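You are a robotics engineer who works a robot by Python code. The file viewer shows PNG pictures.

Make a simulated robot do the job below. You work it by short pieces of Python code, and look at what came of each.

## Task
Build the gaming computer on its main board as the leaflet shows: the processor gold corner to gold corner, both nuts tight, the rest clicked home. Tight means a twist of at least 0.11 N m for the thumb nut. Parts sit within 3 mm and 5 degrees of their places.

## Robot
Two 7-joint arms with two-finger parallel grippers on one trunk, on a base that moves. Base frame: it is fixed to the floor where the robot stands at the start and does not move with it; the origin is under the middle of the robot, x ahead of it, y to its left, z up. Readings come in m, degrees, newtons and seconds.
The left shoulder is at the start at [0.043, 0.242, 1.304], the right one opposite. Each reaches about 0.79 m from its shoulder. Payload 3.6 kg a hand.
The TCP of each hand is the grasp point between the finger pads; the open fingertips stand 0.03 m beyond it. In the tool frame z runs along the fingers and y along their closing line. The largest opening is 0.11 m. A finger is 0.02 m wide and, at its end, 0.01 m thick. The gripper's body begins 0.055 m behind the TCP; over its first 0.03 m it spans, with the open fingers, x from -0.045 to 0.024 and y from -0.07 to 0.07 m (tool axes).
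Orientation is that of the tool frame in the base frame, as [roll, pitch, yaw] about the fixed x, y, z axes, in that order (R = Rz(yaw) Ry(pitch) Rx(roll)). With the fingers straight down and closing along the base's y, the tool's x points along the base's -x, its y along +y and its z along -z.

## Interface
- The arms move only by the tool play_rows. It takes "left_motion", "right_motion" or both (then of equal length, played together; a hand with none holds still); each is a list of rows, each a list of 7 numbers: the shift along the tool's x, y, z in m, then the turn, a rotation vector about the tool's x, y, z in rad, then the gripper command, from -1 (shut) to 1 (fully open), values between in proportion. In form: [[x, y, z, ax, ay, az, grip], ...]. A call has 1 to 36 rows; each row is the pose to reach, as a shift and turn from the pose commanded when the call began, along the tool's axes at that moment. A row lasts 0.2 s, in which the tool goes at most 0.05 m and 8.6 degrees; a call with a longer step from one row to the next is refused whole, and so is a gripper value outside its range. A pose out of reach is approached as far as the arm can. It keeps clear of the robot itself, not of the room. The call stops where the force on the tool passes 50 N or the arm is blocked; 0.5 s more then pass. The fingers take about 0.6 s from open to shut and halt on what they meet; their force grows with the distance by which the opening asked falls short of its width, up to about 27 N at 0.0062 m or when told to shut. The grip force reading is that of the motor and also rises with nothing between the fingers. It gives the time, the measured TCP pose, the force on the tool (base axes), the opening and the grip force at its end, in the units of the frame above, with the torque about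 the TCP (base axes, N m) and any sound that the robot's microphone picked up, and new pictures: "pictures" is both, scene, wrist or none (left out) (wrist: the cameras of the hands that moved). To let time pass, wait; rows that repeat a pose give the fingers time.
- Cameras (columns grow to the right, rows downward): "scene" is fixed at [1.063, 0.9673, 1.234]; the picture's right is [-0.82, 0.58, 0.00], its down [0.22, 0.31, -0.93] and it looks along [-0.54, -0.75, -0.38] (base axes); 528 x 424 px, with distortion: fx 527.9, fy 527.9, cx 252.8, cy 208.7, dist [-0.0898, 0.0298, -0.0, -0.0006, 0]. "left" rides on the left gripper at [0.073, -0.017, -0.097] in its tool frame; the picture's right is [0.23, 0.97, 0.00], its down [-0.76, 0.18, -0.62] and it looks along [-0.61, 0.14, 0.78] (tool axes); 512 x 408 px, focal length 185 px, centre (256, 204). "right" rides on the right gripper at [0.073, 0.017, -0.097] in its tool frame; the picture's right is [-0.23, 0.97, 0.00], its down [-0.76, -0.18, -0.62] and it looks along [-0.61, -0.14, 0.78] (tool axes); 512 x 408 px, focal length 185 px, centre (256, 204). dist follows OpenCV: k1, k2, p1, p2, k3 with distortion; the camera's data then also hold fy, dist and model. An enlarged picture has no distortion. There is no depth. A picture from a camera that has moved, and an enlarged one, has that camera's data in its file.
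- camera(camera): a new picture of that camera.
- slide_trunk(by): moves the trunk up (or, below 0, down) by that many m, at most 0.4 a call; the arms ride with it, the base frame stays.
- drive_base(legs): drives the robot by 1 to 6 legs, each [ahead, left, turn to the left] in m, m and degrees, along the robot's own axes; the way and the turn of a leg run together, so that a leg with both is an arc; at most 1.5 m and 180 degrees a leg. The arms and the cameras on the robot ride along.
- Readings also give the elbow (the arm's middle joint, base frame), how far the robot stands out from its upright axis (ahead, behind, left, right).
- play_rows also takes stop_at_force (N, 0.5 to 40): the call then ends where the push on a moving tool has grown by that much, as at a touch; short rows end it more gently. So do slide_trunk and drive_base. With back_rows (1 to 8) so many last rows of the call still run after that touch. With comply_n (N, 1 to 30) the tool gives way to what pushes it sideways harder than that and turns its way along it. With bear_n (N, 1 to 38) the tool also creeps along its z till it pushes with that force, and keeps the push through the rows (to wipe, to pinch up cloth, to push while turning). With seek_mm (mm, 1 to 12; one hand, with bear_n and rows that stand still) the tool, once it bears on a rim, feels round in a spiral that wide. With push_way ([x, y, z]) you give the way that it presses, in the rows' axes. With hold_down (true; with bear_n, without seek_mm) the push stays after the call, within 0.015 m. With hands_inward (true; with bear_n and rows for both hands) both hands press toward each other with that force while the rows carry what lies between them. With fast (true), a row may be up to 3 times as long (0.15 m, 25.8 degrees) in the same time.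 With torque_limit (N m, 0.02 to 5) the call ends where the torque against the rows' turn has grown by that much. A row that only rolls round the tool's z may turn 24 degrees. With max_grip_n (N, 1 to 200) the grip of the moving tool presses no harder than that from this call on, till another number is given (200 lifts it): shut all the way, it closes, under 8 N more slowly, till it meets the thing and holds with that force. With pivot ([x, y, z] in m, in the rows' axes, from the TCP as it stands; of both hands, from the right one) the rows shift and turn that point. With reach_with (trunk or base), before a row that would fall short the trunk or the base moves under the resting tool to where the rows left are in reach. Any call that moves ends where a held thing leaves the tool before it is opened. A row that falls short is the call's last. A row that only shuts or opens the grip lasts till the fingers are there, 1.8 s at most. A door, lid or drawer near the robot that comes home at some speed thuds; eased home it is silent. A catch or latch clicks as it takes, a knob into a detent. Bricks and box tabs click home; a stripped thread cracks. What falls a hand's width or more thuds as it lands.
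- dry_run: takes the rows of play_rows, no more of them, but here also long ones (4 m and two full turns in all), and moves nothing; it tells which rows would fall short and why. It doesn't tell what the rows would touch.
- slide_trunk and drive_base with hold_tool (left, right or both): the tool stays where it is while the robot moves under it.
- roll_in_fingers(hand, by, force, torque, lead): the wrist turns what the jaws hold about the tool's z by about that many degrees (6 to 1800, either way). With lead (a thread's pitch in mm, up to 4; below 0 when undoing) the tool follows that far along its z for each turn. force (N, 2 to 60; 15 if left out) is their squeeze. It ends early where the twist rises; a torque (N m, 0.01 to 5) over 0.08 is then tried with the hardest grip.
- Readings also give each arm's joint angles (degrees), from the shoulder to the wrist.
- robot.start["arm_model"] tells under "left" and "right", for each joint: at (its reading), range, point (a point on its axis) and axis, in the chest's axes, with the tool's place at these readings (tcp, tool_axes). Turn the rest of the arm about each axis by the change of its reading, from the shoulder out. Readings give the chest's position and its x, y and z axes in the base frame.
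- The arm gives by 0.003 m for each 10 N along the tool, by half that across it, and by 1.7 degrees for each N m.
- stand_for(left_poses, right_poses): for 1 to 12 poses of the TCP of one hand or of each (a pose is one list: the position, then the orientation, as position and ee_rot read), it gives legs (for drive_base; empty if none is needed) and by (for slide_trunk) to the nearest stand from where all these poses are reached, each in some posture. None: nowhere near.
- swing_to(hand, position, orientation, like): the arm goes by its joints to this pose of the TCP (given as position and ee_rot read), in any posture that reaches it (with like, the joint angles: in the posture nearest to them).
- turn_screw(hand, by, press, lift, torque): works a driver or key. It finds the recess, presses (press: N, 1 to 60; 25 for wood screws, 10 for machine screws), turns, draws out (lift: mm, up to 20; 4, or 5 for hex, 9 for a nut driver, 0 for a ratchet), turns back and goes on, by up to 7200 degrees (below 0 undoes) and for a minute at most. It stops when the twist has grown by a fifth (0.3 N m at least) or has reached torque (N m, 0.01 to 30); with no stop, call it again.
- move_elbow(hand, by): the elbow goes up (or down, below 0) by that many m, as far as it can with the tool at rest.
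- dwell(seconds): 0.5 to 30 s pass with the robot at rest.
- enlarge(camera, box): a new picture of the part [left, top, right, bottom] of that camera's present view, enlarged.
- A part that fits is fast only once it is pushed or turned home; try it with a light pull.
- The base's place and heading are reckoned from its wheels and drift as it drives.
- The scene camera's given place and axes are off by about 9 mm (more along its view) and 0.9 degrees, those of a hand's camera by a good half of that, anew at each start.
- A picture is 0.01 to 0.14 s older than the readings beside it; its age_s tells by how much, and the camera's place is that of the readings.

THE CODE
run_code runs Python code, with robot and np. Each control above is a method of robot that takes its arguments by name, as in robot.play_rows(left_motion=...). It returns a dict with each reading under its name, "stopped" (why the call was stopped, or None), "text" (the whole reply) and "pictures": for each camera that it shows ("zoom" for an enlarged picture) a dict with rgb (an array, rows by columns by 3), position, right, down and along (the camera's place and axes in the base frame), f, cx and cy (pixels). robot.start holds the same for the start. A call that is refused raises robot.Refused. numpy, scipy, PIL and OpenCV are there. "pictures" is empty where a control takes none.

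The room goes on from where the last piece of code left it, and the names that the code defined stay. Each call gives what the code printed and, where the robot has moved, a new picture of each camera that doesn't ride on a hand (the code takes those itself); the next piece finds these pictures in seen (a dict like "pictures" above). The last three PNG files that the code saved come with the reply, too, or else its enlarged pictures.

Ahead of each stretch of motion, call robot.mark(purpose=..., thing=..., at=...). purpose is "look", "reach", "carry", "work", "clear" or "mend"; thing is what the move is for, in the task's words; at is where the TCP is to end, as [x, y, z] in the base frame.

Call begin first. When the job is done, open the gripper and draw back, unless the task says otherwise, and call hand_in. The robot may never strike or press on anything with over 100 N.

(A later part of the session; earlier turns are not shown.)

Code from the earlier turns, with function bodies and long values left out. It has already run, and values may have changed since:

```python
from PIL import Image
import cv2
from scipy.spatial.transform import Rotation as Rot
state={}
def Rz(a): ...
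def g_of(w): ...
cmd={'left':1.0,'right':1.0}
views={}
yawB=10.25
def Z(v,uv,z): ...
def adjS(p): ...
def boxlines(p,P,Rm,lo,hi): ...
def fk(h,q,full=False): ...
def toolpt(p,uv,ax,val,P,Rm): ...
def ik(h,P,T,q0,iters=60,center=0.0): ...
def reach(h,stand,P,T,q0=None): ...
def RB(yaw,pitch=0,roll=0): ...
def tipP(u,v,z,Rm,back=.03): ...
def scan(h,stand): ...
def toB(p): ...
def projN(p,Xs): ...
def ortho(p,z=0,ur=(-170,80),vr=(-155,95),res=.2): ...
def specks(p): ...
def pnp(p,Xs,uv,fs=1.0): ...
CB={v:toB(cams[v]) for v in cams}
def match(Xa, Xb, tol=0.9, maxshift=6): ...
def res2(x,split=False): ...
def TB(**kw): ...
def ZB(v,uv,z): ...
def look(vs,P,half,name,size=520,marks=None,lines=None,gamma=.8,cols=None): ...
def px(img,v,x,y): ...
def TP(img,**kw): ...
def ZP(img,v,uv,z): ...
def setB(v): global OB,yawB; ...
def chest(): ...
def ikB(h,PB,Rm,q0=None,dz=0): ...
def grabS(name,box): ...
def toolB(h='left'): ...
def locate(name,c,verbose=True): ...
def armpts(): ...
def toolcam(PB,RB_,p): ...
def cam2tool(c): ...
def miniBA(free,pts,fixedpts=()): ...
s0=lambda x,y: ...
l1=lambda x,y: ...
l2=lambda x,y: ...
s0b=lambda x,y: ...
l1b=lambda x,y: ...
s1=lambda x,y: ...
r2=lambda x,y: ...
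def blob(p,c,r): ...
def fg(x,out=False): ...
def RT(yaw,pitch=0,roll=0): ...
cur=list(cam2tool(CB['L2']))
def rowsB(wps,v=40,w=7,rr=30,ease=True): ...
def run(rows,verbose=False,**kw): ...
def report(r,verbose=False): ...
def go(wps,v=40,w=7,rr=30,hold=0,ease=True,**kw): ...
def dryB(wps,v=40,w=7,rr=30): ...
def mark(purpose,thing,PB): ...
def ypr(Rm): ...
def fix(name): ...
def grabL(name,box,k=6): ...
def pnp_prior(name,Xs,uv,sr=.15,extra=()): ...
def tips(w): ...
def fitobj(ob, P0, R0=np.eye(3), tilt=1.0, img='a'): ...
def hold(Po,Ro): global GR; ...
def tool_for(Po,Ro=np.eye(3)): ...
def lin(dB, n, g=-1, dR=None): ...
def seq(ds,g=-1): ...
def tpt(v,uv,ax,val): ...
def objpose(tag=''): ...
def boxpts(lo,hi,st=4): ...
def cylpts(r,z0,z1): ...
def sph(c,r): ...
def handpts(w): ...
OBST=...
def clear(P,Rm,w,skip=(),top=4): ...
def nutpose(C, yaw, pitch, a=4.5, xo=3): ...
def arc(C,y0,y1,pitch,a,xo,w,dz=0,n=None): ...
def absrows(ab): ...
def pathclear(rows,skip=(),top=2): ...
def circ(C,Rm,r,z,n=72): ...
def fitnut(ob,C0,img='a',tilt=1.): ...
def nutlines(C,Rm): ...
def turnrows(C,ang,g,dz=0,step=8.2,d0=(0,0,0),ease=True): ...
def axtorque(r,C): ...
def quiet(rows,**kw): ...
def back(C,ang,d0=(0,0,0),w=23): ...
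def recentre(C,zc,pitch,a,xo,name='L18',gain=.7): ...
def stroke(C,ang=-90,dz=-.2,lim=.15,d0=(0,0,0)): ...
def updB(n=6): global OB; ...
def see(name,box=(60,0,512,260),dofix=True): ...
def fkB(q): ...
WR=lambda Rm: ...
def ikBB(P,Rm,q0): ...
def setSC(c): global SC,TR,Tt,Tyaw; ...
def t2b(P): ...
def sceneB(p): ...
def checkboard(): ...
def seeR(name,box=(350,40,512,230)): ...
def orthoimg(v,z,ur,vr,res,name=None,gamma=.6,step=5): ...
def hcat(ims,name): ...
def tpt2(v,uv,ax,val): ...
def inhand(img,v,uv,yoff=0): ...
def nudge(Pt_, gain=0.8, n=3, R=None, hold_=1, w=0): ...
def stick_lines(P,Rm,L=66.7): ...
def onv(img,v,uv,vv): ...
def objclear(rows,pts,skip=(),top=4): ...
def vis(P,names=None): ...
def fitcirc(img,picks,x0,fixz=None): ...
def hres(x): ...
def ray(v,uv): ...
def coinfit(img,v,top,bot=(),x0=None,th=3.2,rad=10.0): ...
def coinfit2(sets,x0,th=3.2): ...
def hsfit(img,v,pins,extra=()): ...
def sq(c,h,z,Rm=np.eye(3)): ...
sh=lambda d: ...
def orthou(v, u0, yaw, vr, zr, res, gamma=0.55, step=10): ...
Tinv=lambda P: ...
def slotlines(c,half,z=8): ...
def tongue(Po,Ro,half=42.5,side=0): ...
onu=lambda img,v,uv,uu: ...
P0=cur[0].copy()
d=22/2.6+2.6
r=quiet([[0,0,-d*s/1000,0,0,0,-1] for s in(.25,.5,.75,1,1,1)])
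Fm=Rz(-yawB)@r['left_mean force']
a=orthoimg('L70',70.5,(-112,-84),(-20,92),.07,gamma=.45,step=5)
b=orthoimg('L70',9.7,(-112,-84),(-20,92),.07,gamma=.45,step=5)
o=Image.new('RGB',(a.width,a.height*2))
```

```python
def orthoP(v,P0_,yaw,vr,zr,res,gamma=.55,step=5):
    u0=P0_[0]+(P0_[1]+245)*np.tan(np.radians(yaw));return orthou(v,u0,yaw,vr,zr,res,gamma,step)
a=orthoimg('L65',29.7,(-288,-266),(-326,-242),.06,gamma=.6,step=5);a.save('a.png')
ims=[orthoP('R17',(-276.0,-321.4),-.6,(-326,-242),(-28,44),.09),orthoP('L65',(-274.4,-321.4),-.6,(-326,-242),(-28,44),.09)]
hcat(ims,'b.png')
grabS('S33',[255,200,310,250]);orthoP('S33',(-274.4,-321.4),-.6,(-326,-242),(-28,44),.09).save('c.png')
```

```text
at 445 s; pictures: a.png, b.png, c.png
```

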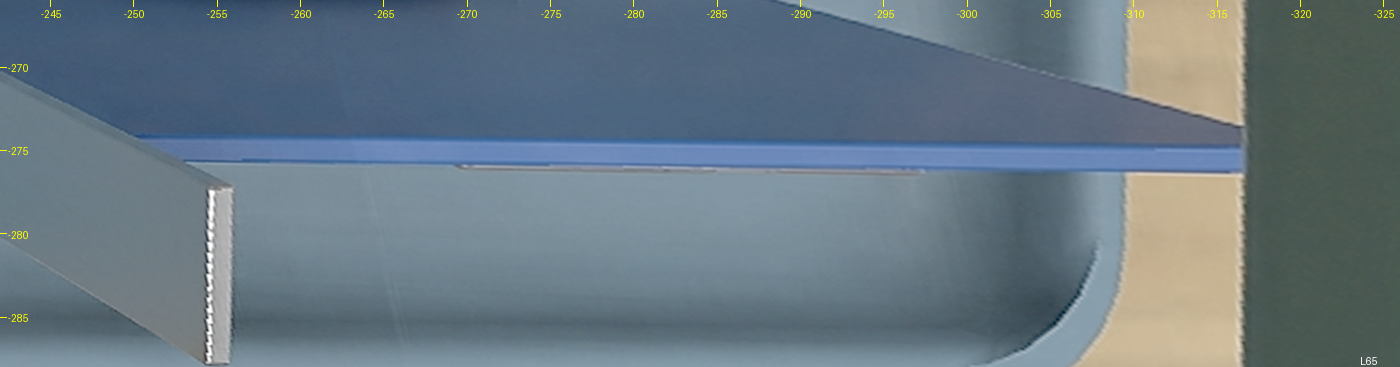

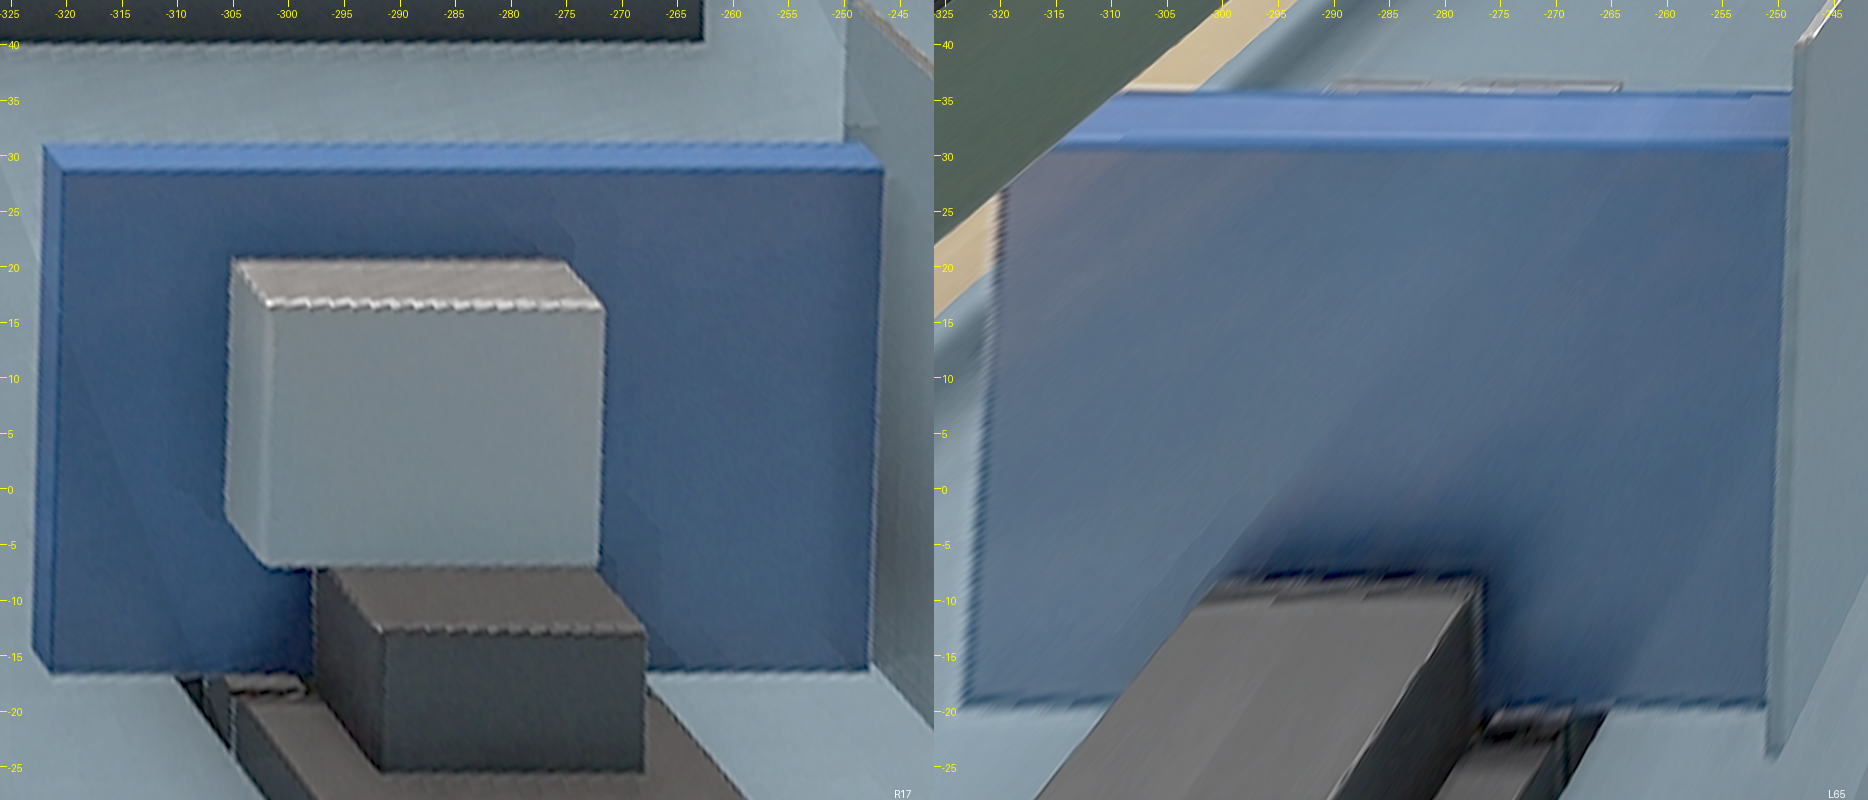

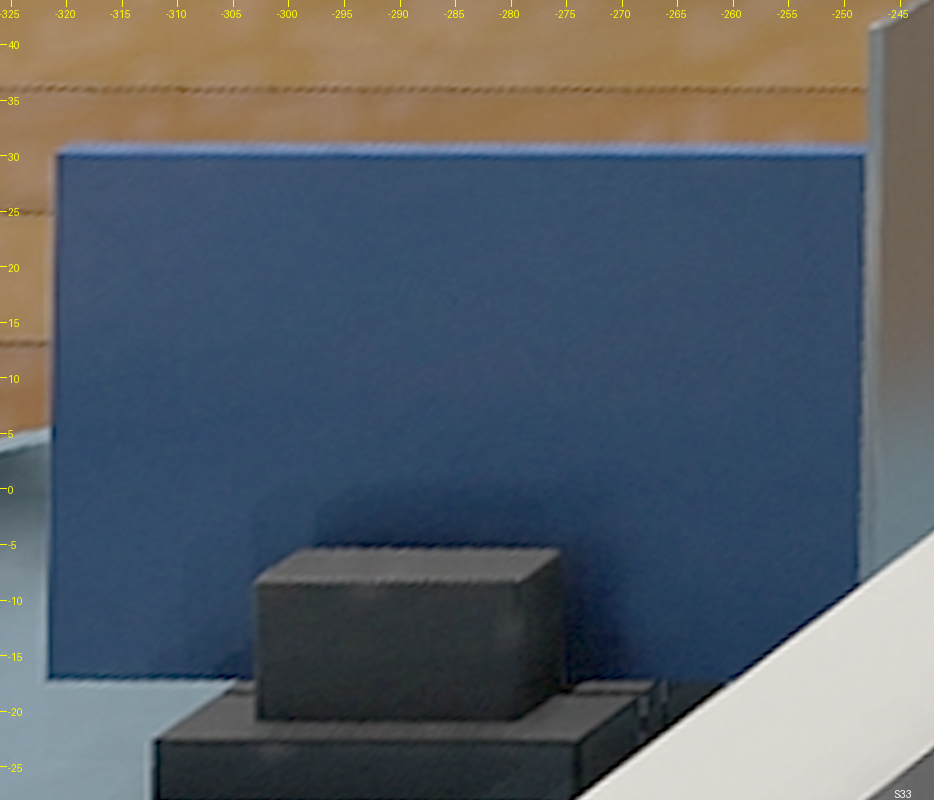

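```python
cur[0]=cur[0]+[-Fm[0]/3.5,-Fm[1]/3.5,-Fm[2]/2.6]
for k in('gpuT','gpuBr'): OBST.pop(k)
OBST['gpu']=((-109,-71,8),(-92,85,71));OBST['gpuB']=((-112,83,8),(-90,87,81));OBST['gpuH']=((-232,-290,-24),(-205,-185,-12))
OBST['wifiT']=((-279.5,-322,-24),(-274,-248,30));OBST['wifiB']=((-284,-248.5,-24),(-273,-246,42))
P0=cur[0].copy();R0_=cur[1].copy();Rw=RT(-90.5,0,0);Pw=np.array([-276.7,-288,40.])
cmd['left']=g_of(.022)
wps=[(P0+[-.5,0,30],R0_,22,13),((-200,-130,112),Rw,18),(Pw+[0,0,38],Rw,16),(Pw,Rw,16,11)]
rows=rowsB(wps,v=42,rr=18);HELD=0
for l in rows:
    P=cur[0]+cur[1]@np.array(l[:3])*1000;Rm=cur[1]@Rot.from_rotvec(l[3:6]).as_matrix();print(P.round(1),ypr(Rm),round((l[6]+1)*55,1),clear(P,Rm,(l[6]+1)*55,top=2))
print(robot.dry_run(left_motion=rows)['text'])
print(ikBB(Pw,Rw,np.array([54.2,39.9,-88.9,105.9,80.8,-90.7,37.4])));print(ikBB(np.array([-147,45,66.]),Rw,np.array(state['left_joint angles'])))
print({i:j['range'] for i,j in enumerate(robot.start['arm_model']['left']['joints'])} if 'joints' in robot.start['arm_model']['left'] else robot.start['arm_model']['left'])
```

```text
[-103.4   14.    94.2] [-90.02   0.06  -1.71] 22.0 [(0.3, 'tips', 'gpu'), (11.0, 'body', 'fins')]
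[-103.6   14.   104.4] [-90.02   0.06  -1.71] 22.0 [(2.8, 'tips', 'gpu'), (20.0, 'body', 'frN')]
[-104.6   12.8  115.9] [-90.02   0.06  -1.71] 22.0 [(14.3, 'tips', 'gpu'), (30.5, 'body', 'frN')]
[-121.1  -11.9  117.5] [-90.11   0.05  -1.4 ] 21.3 [(15.9, 'tips', 'gpu'), (34.8, 'body', 'frN')]
[-142.7  -44.2  116. ] [-90.22   0.03  -1.02] 20.4 [(18.9, 'tips', 'gpu'), (44.3, 'shank', 'gpu')]
[-164.2  -76.5  114.5] [-90.32   0.02  -0.64] 19.5 [(36.6, 'tips', 'gpu'), (51.9, 'shank', 'gpu')]
[-185.8 -108.7  113. ] [-90.43   0.01  -0.25] 18.6 [(64.0, 'tips', 'gpu'), (64.2, 'tips', 'hs')]
[-205.6 -141.7  109.4] [-90.5   0.   -0. ] 17.9 [(67.0, 'tips', 'hs'), (79.9, 'tips', 'board')]
[-222.3 -176.   102.1] [-90.5   0.   -0. ] 17.4 [(73.7, 'tips', 'wifiB'), (76.6, 'tips', 'hs')]
[-239.  -210.3   94.7] [-90.5   0.   -0. ] 17.0 [(36.9, 'tips', 'wifiB'), (46.5, 'tips', 'wifiT')]
[-255.6 -244.6   87.3] [-90.5   0.   -0. ] 16.5 [(14.4, 'tips', 'wifiB'), (26.4, 'tips', 'wifiT')]
[-271.9 -278.2   79.9] [-90.5   0.   -0. ] 16.1 [(19.0, 'tips', 'wifiT'), (20.8, 'tips', 'wifiB')]
[-276.7 -288.    70.5] [-90.5   0.   -0. ] 16.0 [(10.9, 'tips', 'wifiT'), (29.4, 'tips', 'wifiB')]
[-276.7 -288.    60.3] [-90.5   0.   -0. ] 16.0 [(5.1, 'tips', 'wifiT'), (28.8, 'shank', 'wifiT')]
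[-276.7 -288.    50.2] [-90.5   0.   -0. ] 16.0 [(5.1, 'tips', 'wifiT'), (18.9, 'shank', 'wifiT')]
[-276.7 -288.    43.1] [-90.5   0.   -0. ] 16.0 [(5.1, 'tips', 'wifiT'), (12.2, 'shank', 'wifiT')]
[-276.7 -288.    40. ] [-90.5   0.   -0. ] 16.0 [(5.1, 'tips', 'wifiT'), (9.5, 'shank', 'wifiT')]
every row is in reach
(array([ 46.444 ,  28.9007, -84.2242, 103.3964,  76.5279, -99.4452,
        45.6306]), np.float64(2.6718999358460734e-07), 40.60362220219001)
(array([ 28.1225,  83.5514, -68.6217, 109.3881,  81.9304, -60.7541,
       -10.8713]), np.float64(7.4041081806559106e-06), 34.611850844440184)
{'at': [40.8, 79.64, -34.04, 116.67, 124.87, -119.6, 73.09], 'range': [[-66.0, 170.0], [-23.0, 147.0], [-147.0, 147.0], [2.0, 144.0], [-164.0, 164.0], [-164.0, 164.0], [-172.0, 172.0]], 'point': [[0.0197, 0.1734, -0.0037], [0.0197, 0.2414, -0.0037], [0.0307, 0.3335, -0.0164], [0.0852, 0.5454, -0.0425], [0.1776, 0.5208, -0.0285], [0.34, 0.4167, 0.0054], [0.3435, 0.4167, -0.0495]], 'axis': [[0.0, -1.0, -0.0002], [0.7567, -0.0001, 0.6537], [-0.1176, -0.9837, 0.1359], [0.1092, -0.1488, -0.9828], [-0.8292, 0.5316, -0.1727], [-0.8583, -0.2529, 0.4466], [-0.0633, -0.0007, 0.998]], 'slides': [False, False, False, False, False, False, False], 'tcp': [0.352, 0.4168, -0.1843], 'tool_axes': [[-0.998, -0.0007, -0.0633], [-0.0007, 1.0, 0.0006], [0.0633, 0.0007, -0.998]]}
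at 445 s; pictures: scene
```

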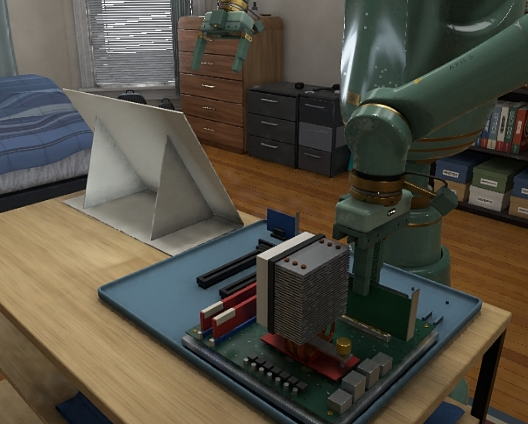

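```python
mark('clear','graphics card',P0+[1,0,30])
r=quiet(absrows([(P0+[1.0,0,-1],R0_,26)]))
P0=cur[0].copy()
wps=[(P0+[0,0,31],R0_,26,13),((-200,-130,112),Rw,19),(Pw+[0,0,42],Rw,17),(Pw,Rw,17,11)]
mark('reach','blue card',Pw)
r=go(wps,v=42,rr=18,hold=1)
grabL('L71',[60,0,512,260])
Image.fromarray(CB['L71']['rgb'][::2,::2]).save('a.png')
seeR('R23',box=(335,40,512,200));grabS('S34',[240,180,320,260])
look(['R23','S34'],(-276,-286,15),48,'b.png',size=900,gamma=.6)
grabS('S35',[330,260,440,365]);orthou('S35',-92.35,0,(-10,95),(0,30),.06).save('c.png')
```

```text
t 449.8 stopped: None | read [-274.4 -289.1   37.5] est [-276.7 -288.    40. ] F [ 1.1 -0.1  0.4] T [-0.02 -0.03  0.04] w 0.017 gf 0.0 q [50.3, 28.6, -89.4, 101.6, 77.2, -94.5, 45.8] elbow [-214.  -14.  299.]
right camera not located
R23 origin [486, 670] scale 2.769
S34 origin [121, 89] scale 3.051
at 450 s; pictures: scene, a.png, b.png, c.png
```

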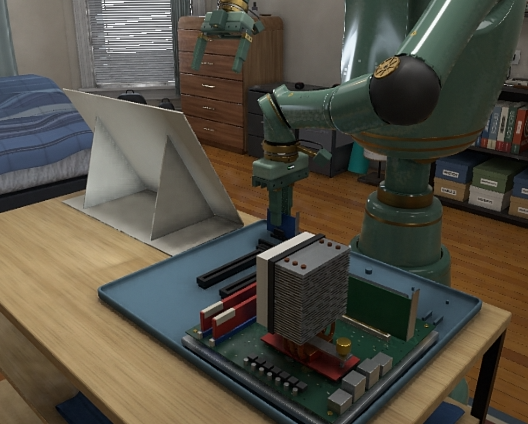

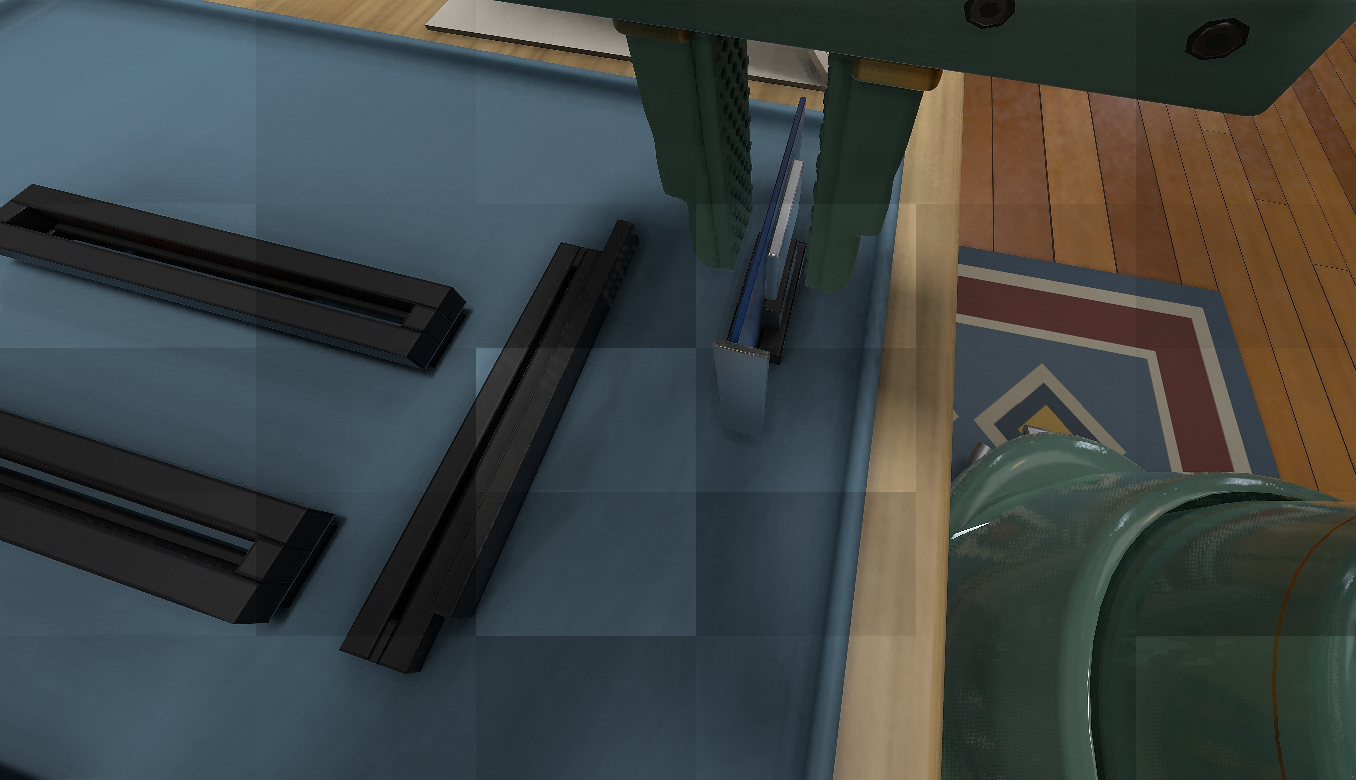

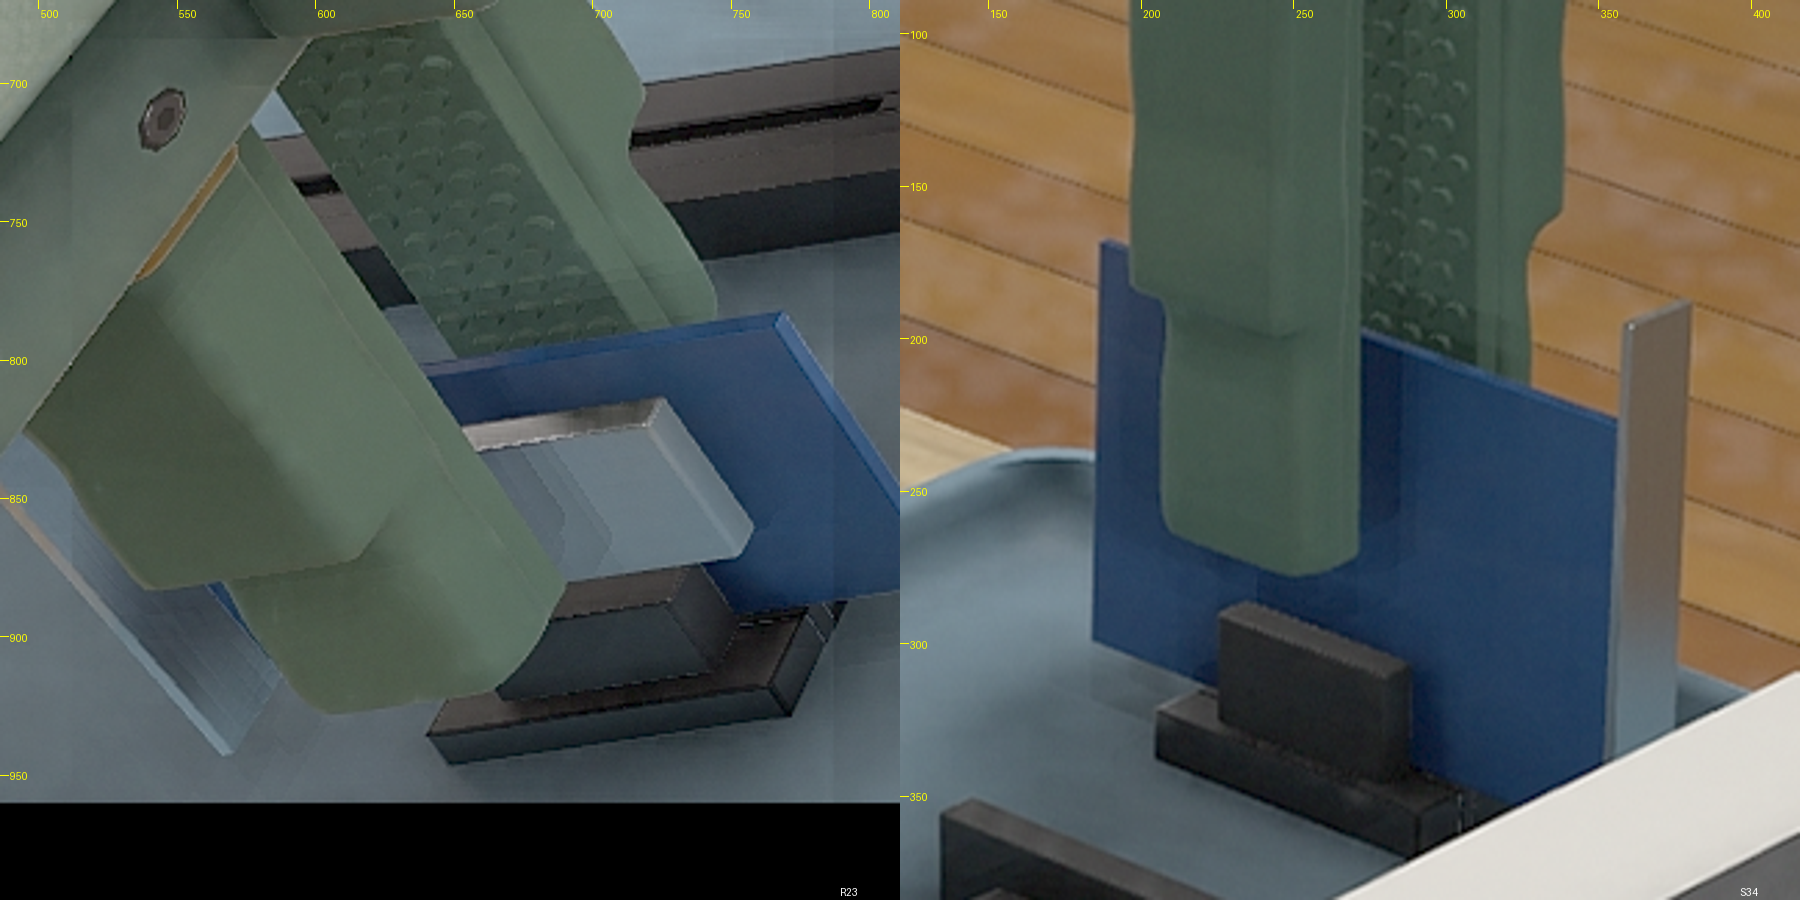

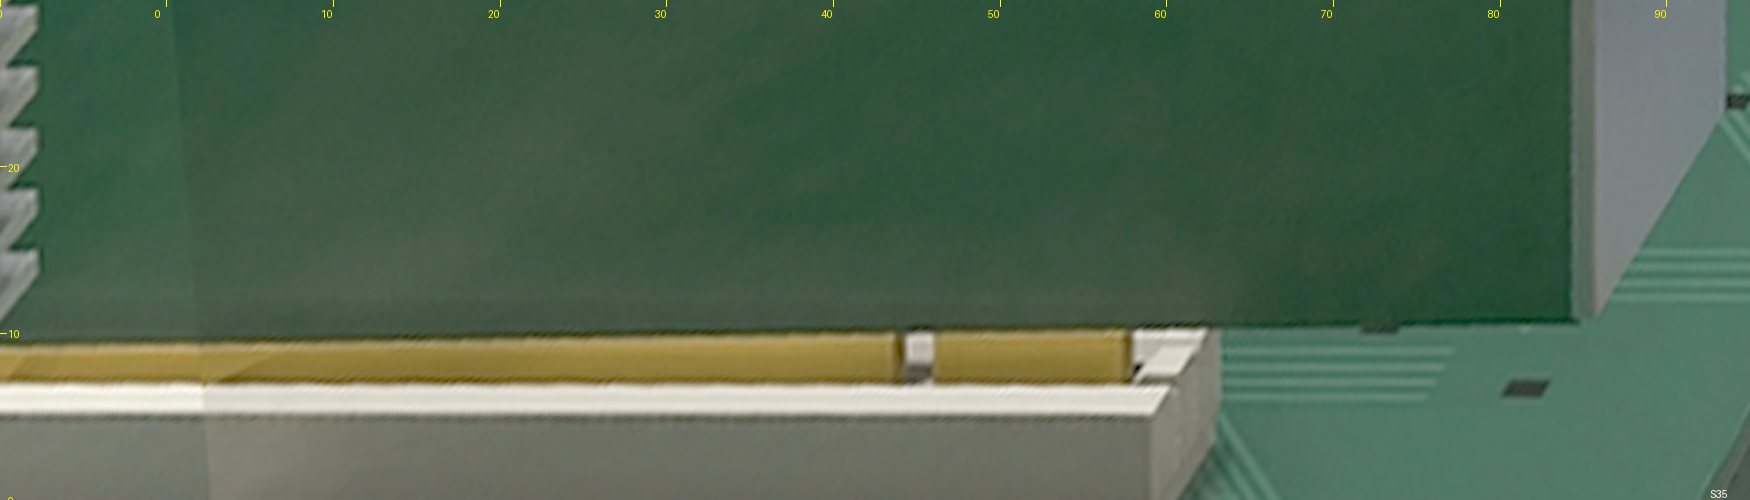

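```python
look(['S31','S35'],(-97,84,45),48,'a.png',size=900,gamma=.6)
for k in('R23',): CB[k]=dict(CB['R22'],**{a:views[k][a] for a in('rgb','cx','cy','f')})
look(['R22','R23'],(-95,-62,45),40,'b.png',size=900,gamma=.6)
print(views['R22']['cx'],views['R23']['cx'],CB['R22']['cx'])
```

```text
S31 origin [254, 118] scale 2.000
S35 origin [254, 118] scale 2.000
R22 origin [296, 326] scale 4.865
R23 origin [296, 326] scale 4.865
1535.9 1535.9 1535.9
at 450 s; pictures: a.png, b.png
```

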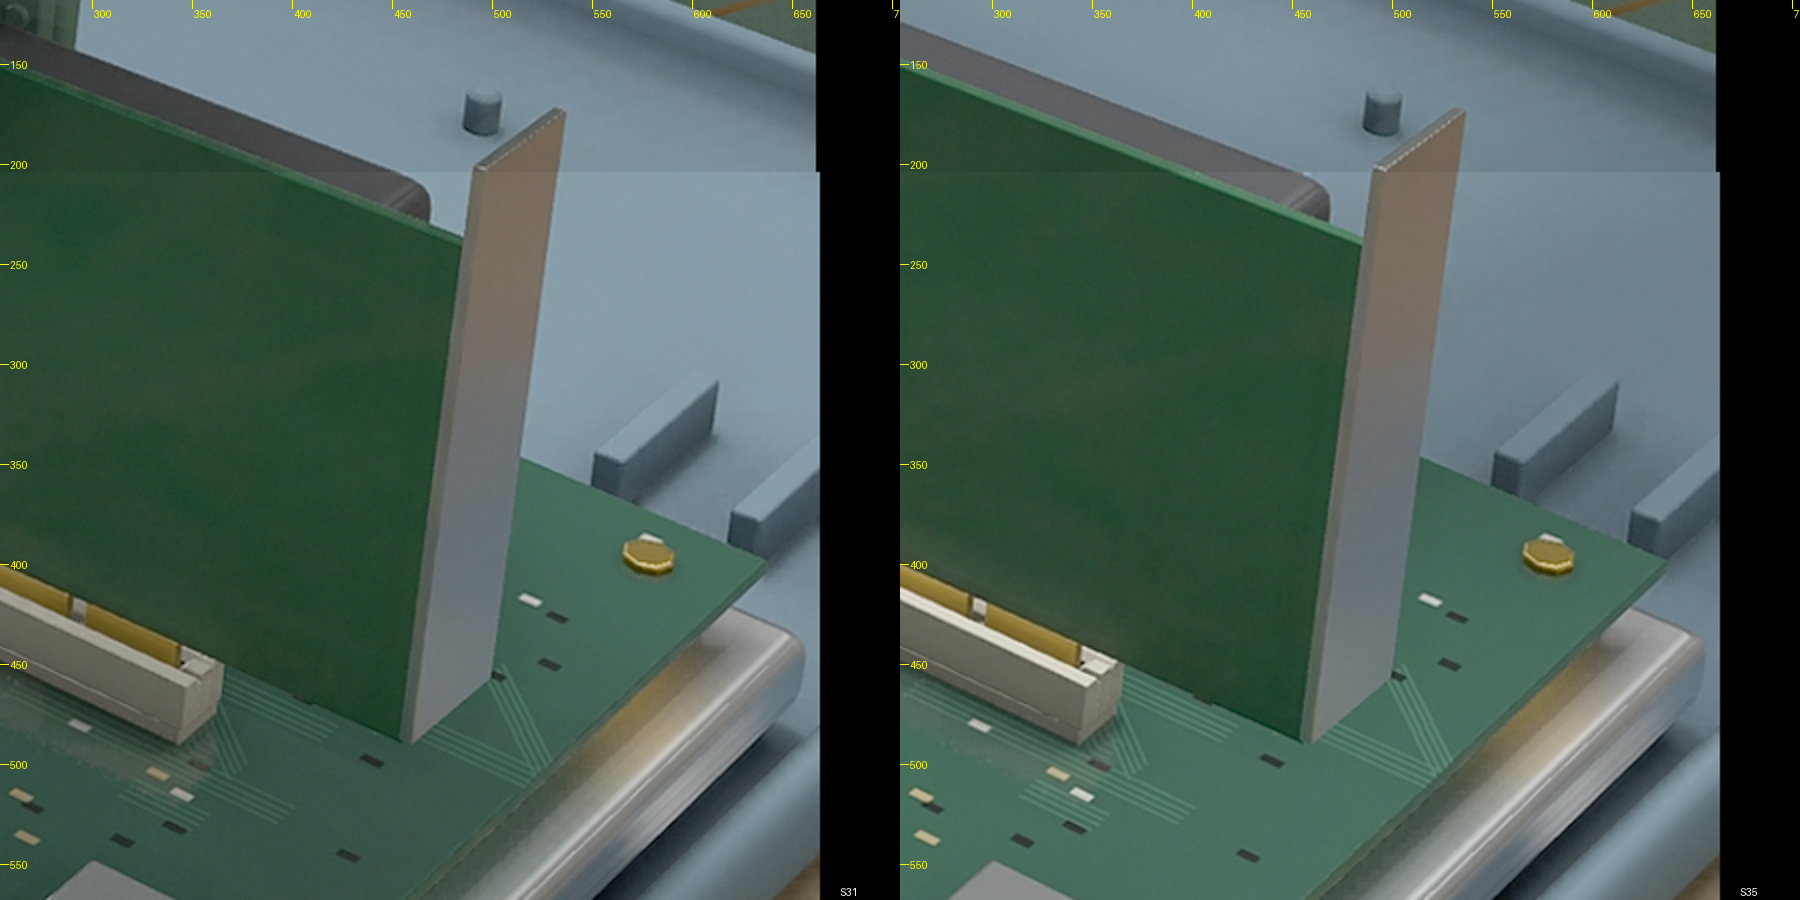

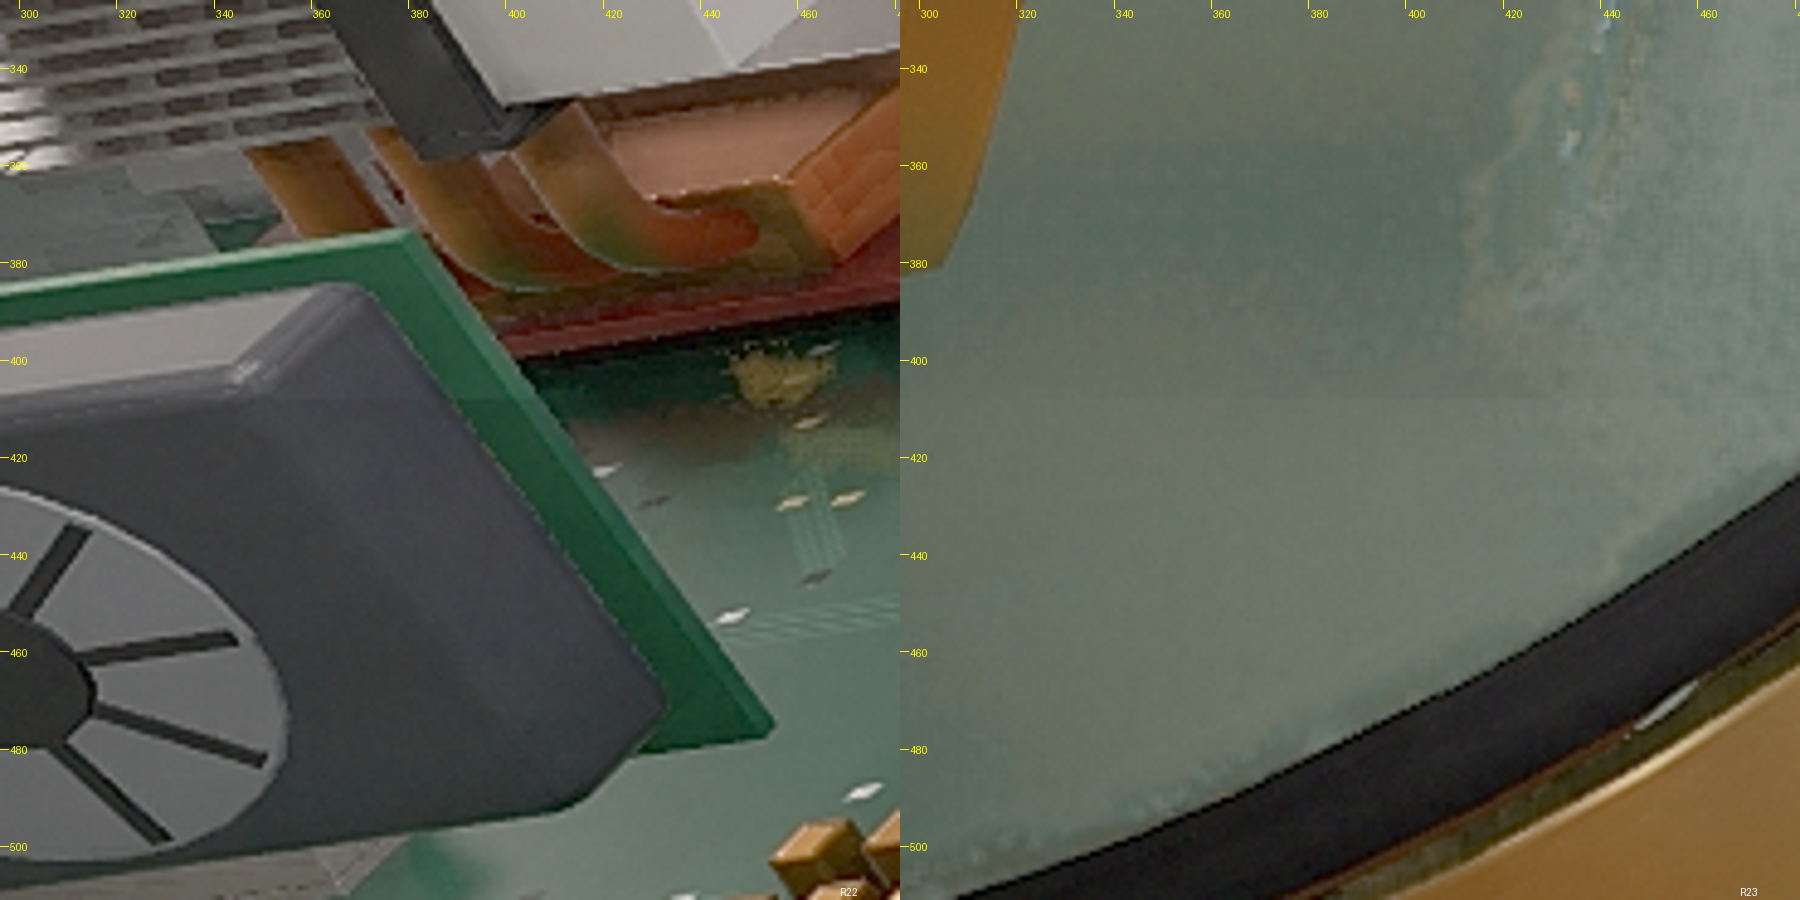

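```python
ims=[orthou(v,-94.7,0,(25,100),(55,85),.045,gamma=.6,step=5) for v in('S30','S31','S35')]
o=Image.new('RGB',(ims[0].width,ims[0].height*3))
for i,im in enumerate(ims): o.paste(im,(0,i*im.height))
o.resize((o.width*4//5,o.height*4//5)).save('a.png')
def edgez(v,u0,vv,z0,z1):
    zs=np.arange(z0,z1,.02);P=np.stack(np.meshgrid([u0],np.arange(vv-3,vv+3,.2),zs,indexing='ij'),-1)[0]
    uv=projN(CB[v],P.reshape(-1,3)).reshape(*P.shape[:2],2).astype(np.float32);im=cv2.remap(np.ascontiguousarray(CB[v]['rgb']),uv[...,0],uv[...,1],cv2.INTER_CUBIC).astype(float).mean(0)
    s=im[:,0]-im[:,1]*.6;g=np.abs(np.gradient(cv2.GaussianBlur(s[:,None],(1,0),sigmaX=0,sigmaY=8)[:,0]));k=g.argmax();return round(zs[k],2)
for v in('S30','S31','S35'): print(v,[edgez(v,-92.7,vv,8.2,12) for vv in(5,20,35,52)])
look(['L46','L47','L50'],(62,-103,37),10,'b.png',size=600,gamma=.6,marks=[(66.0,-98.9,37.3),(66.0,-105.3,37.3)])
look(['R11','R12','R15','R17'],(-62,-103,33),9,'c.png',size=460,gamma=.6,marks=[(-64.6,-105.1,37)])
```

```text
S30 [np.float64(9.1), np.float64(9.32), np.float64(9.56), np.float64(9.84)]
S31 [np.float64(9.16), np.float64(9.4), np.float64(9.6), np.float64(9.86)]
S35 [np.float64(9.14), np.float64(9.38), np.float64(9.58), np.float64(9.84)]
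L46 origin [1575, 37] scale 4.615
L47 origin [146, 310] scale 2.182
L50 origin [243, 378] scale 2.362
R11 origin [535, 531] scale 12.105
R12 origin [535, 531] scale 12.105
R15 origin [536, 531] scale 12.105
R17 origin [538, 351] scale 12.105
at 450 s; pictures: a.png, b.png, c.png
```

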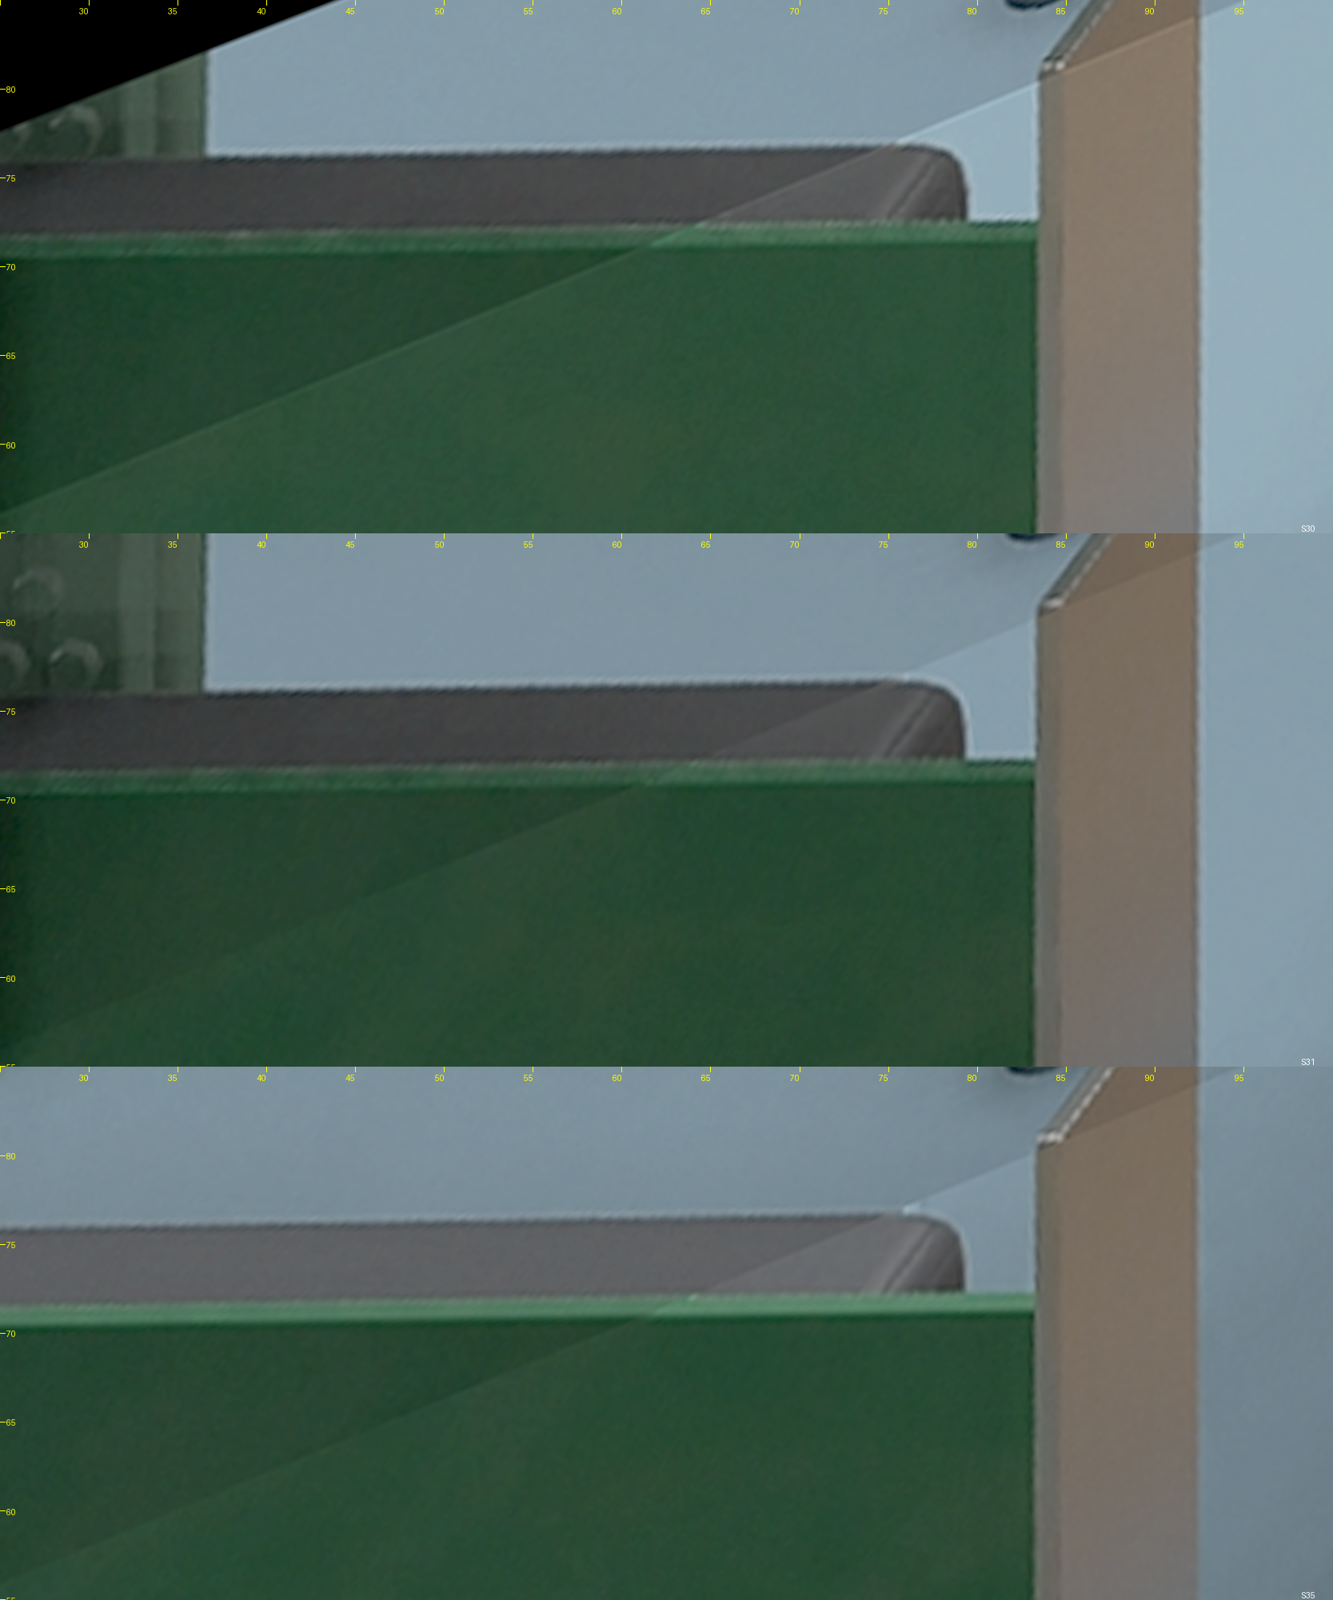

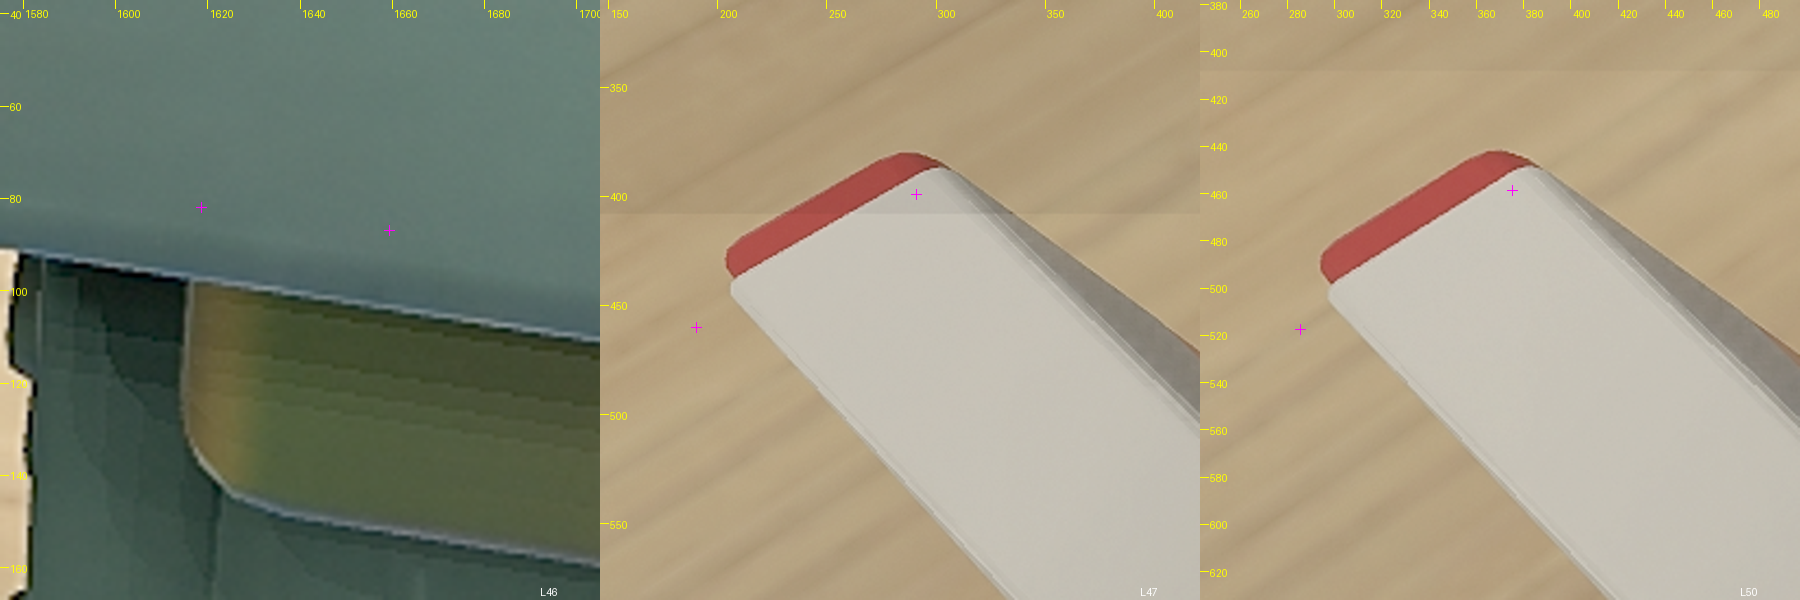

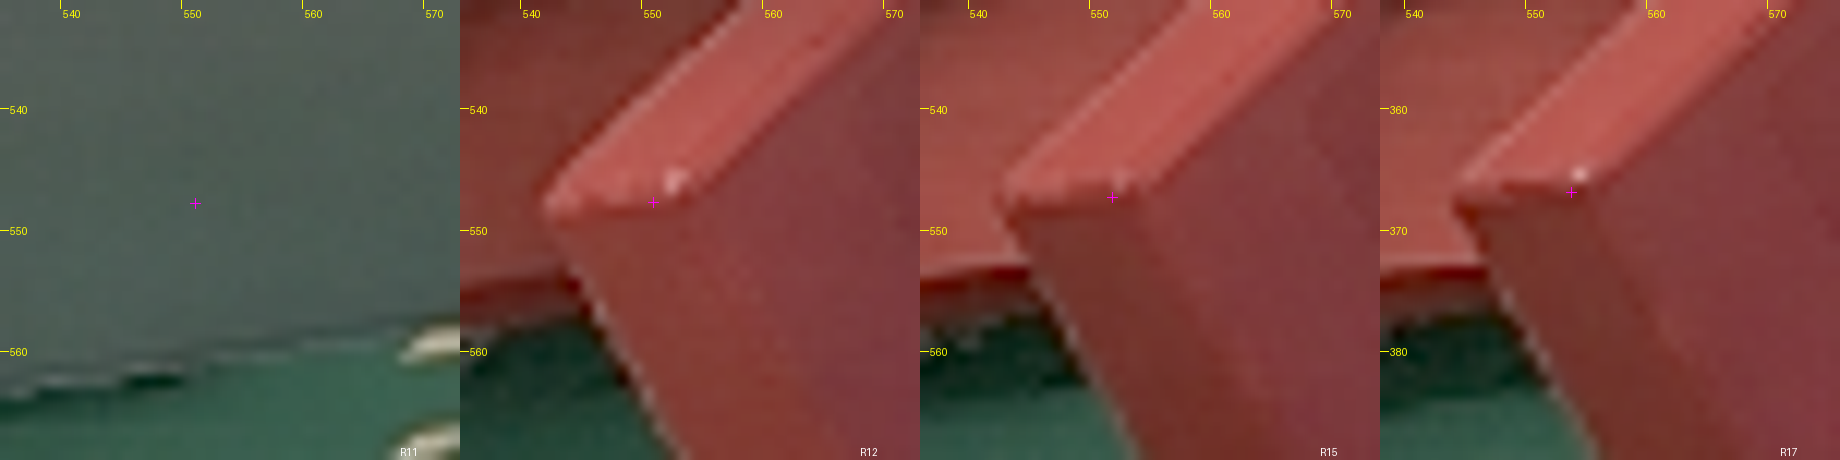

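```python
look(['L71'],(-277,-281,25),42,'a.png',size=1300,gamma=.45)
```

```text
L71 origin [1187, 114] scale 1.813
at 450 s; pictures: a.png
```

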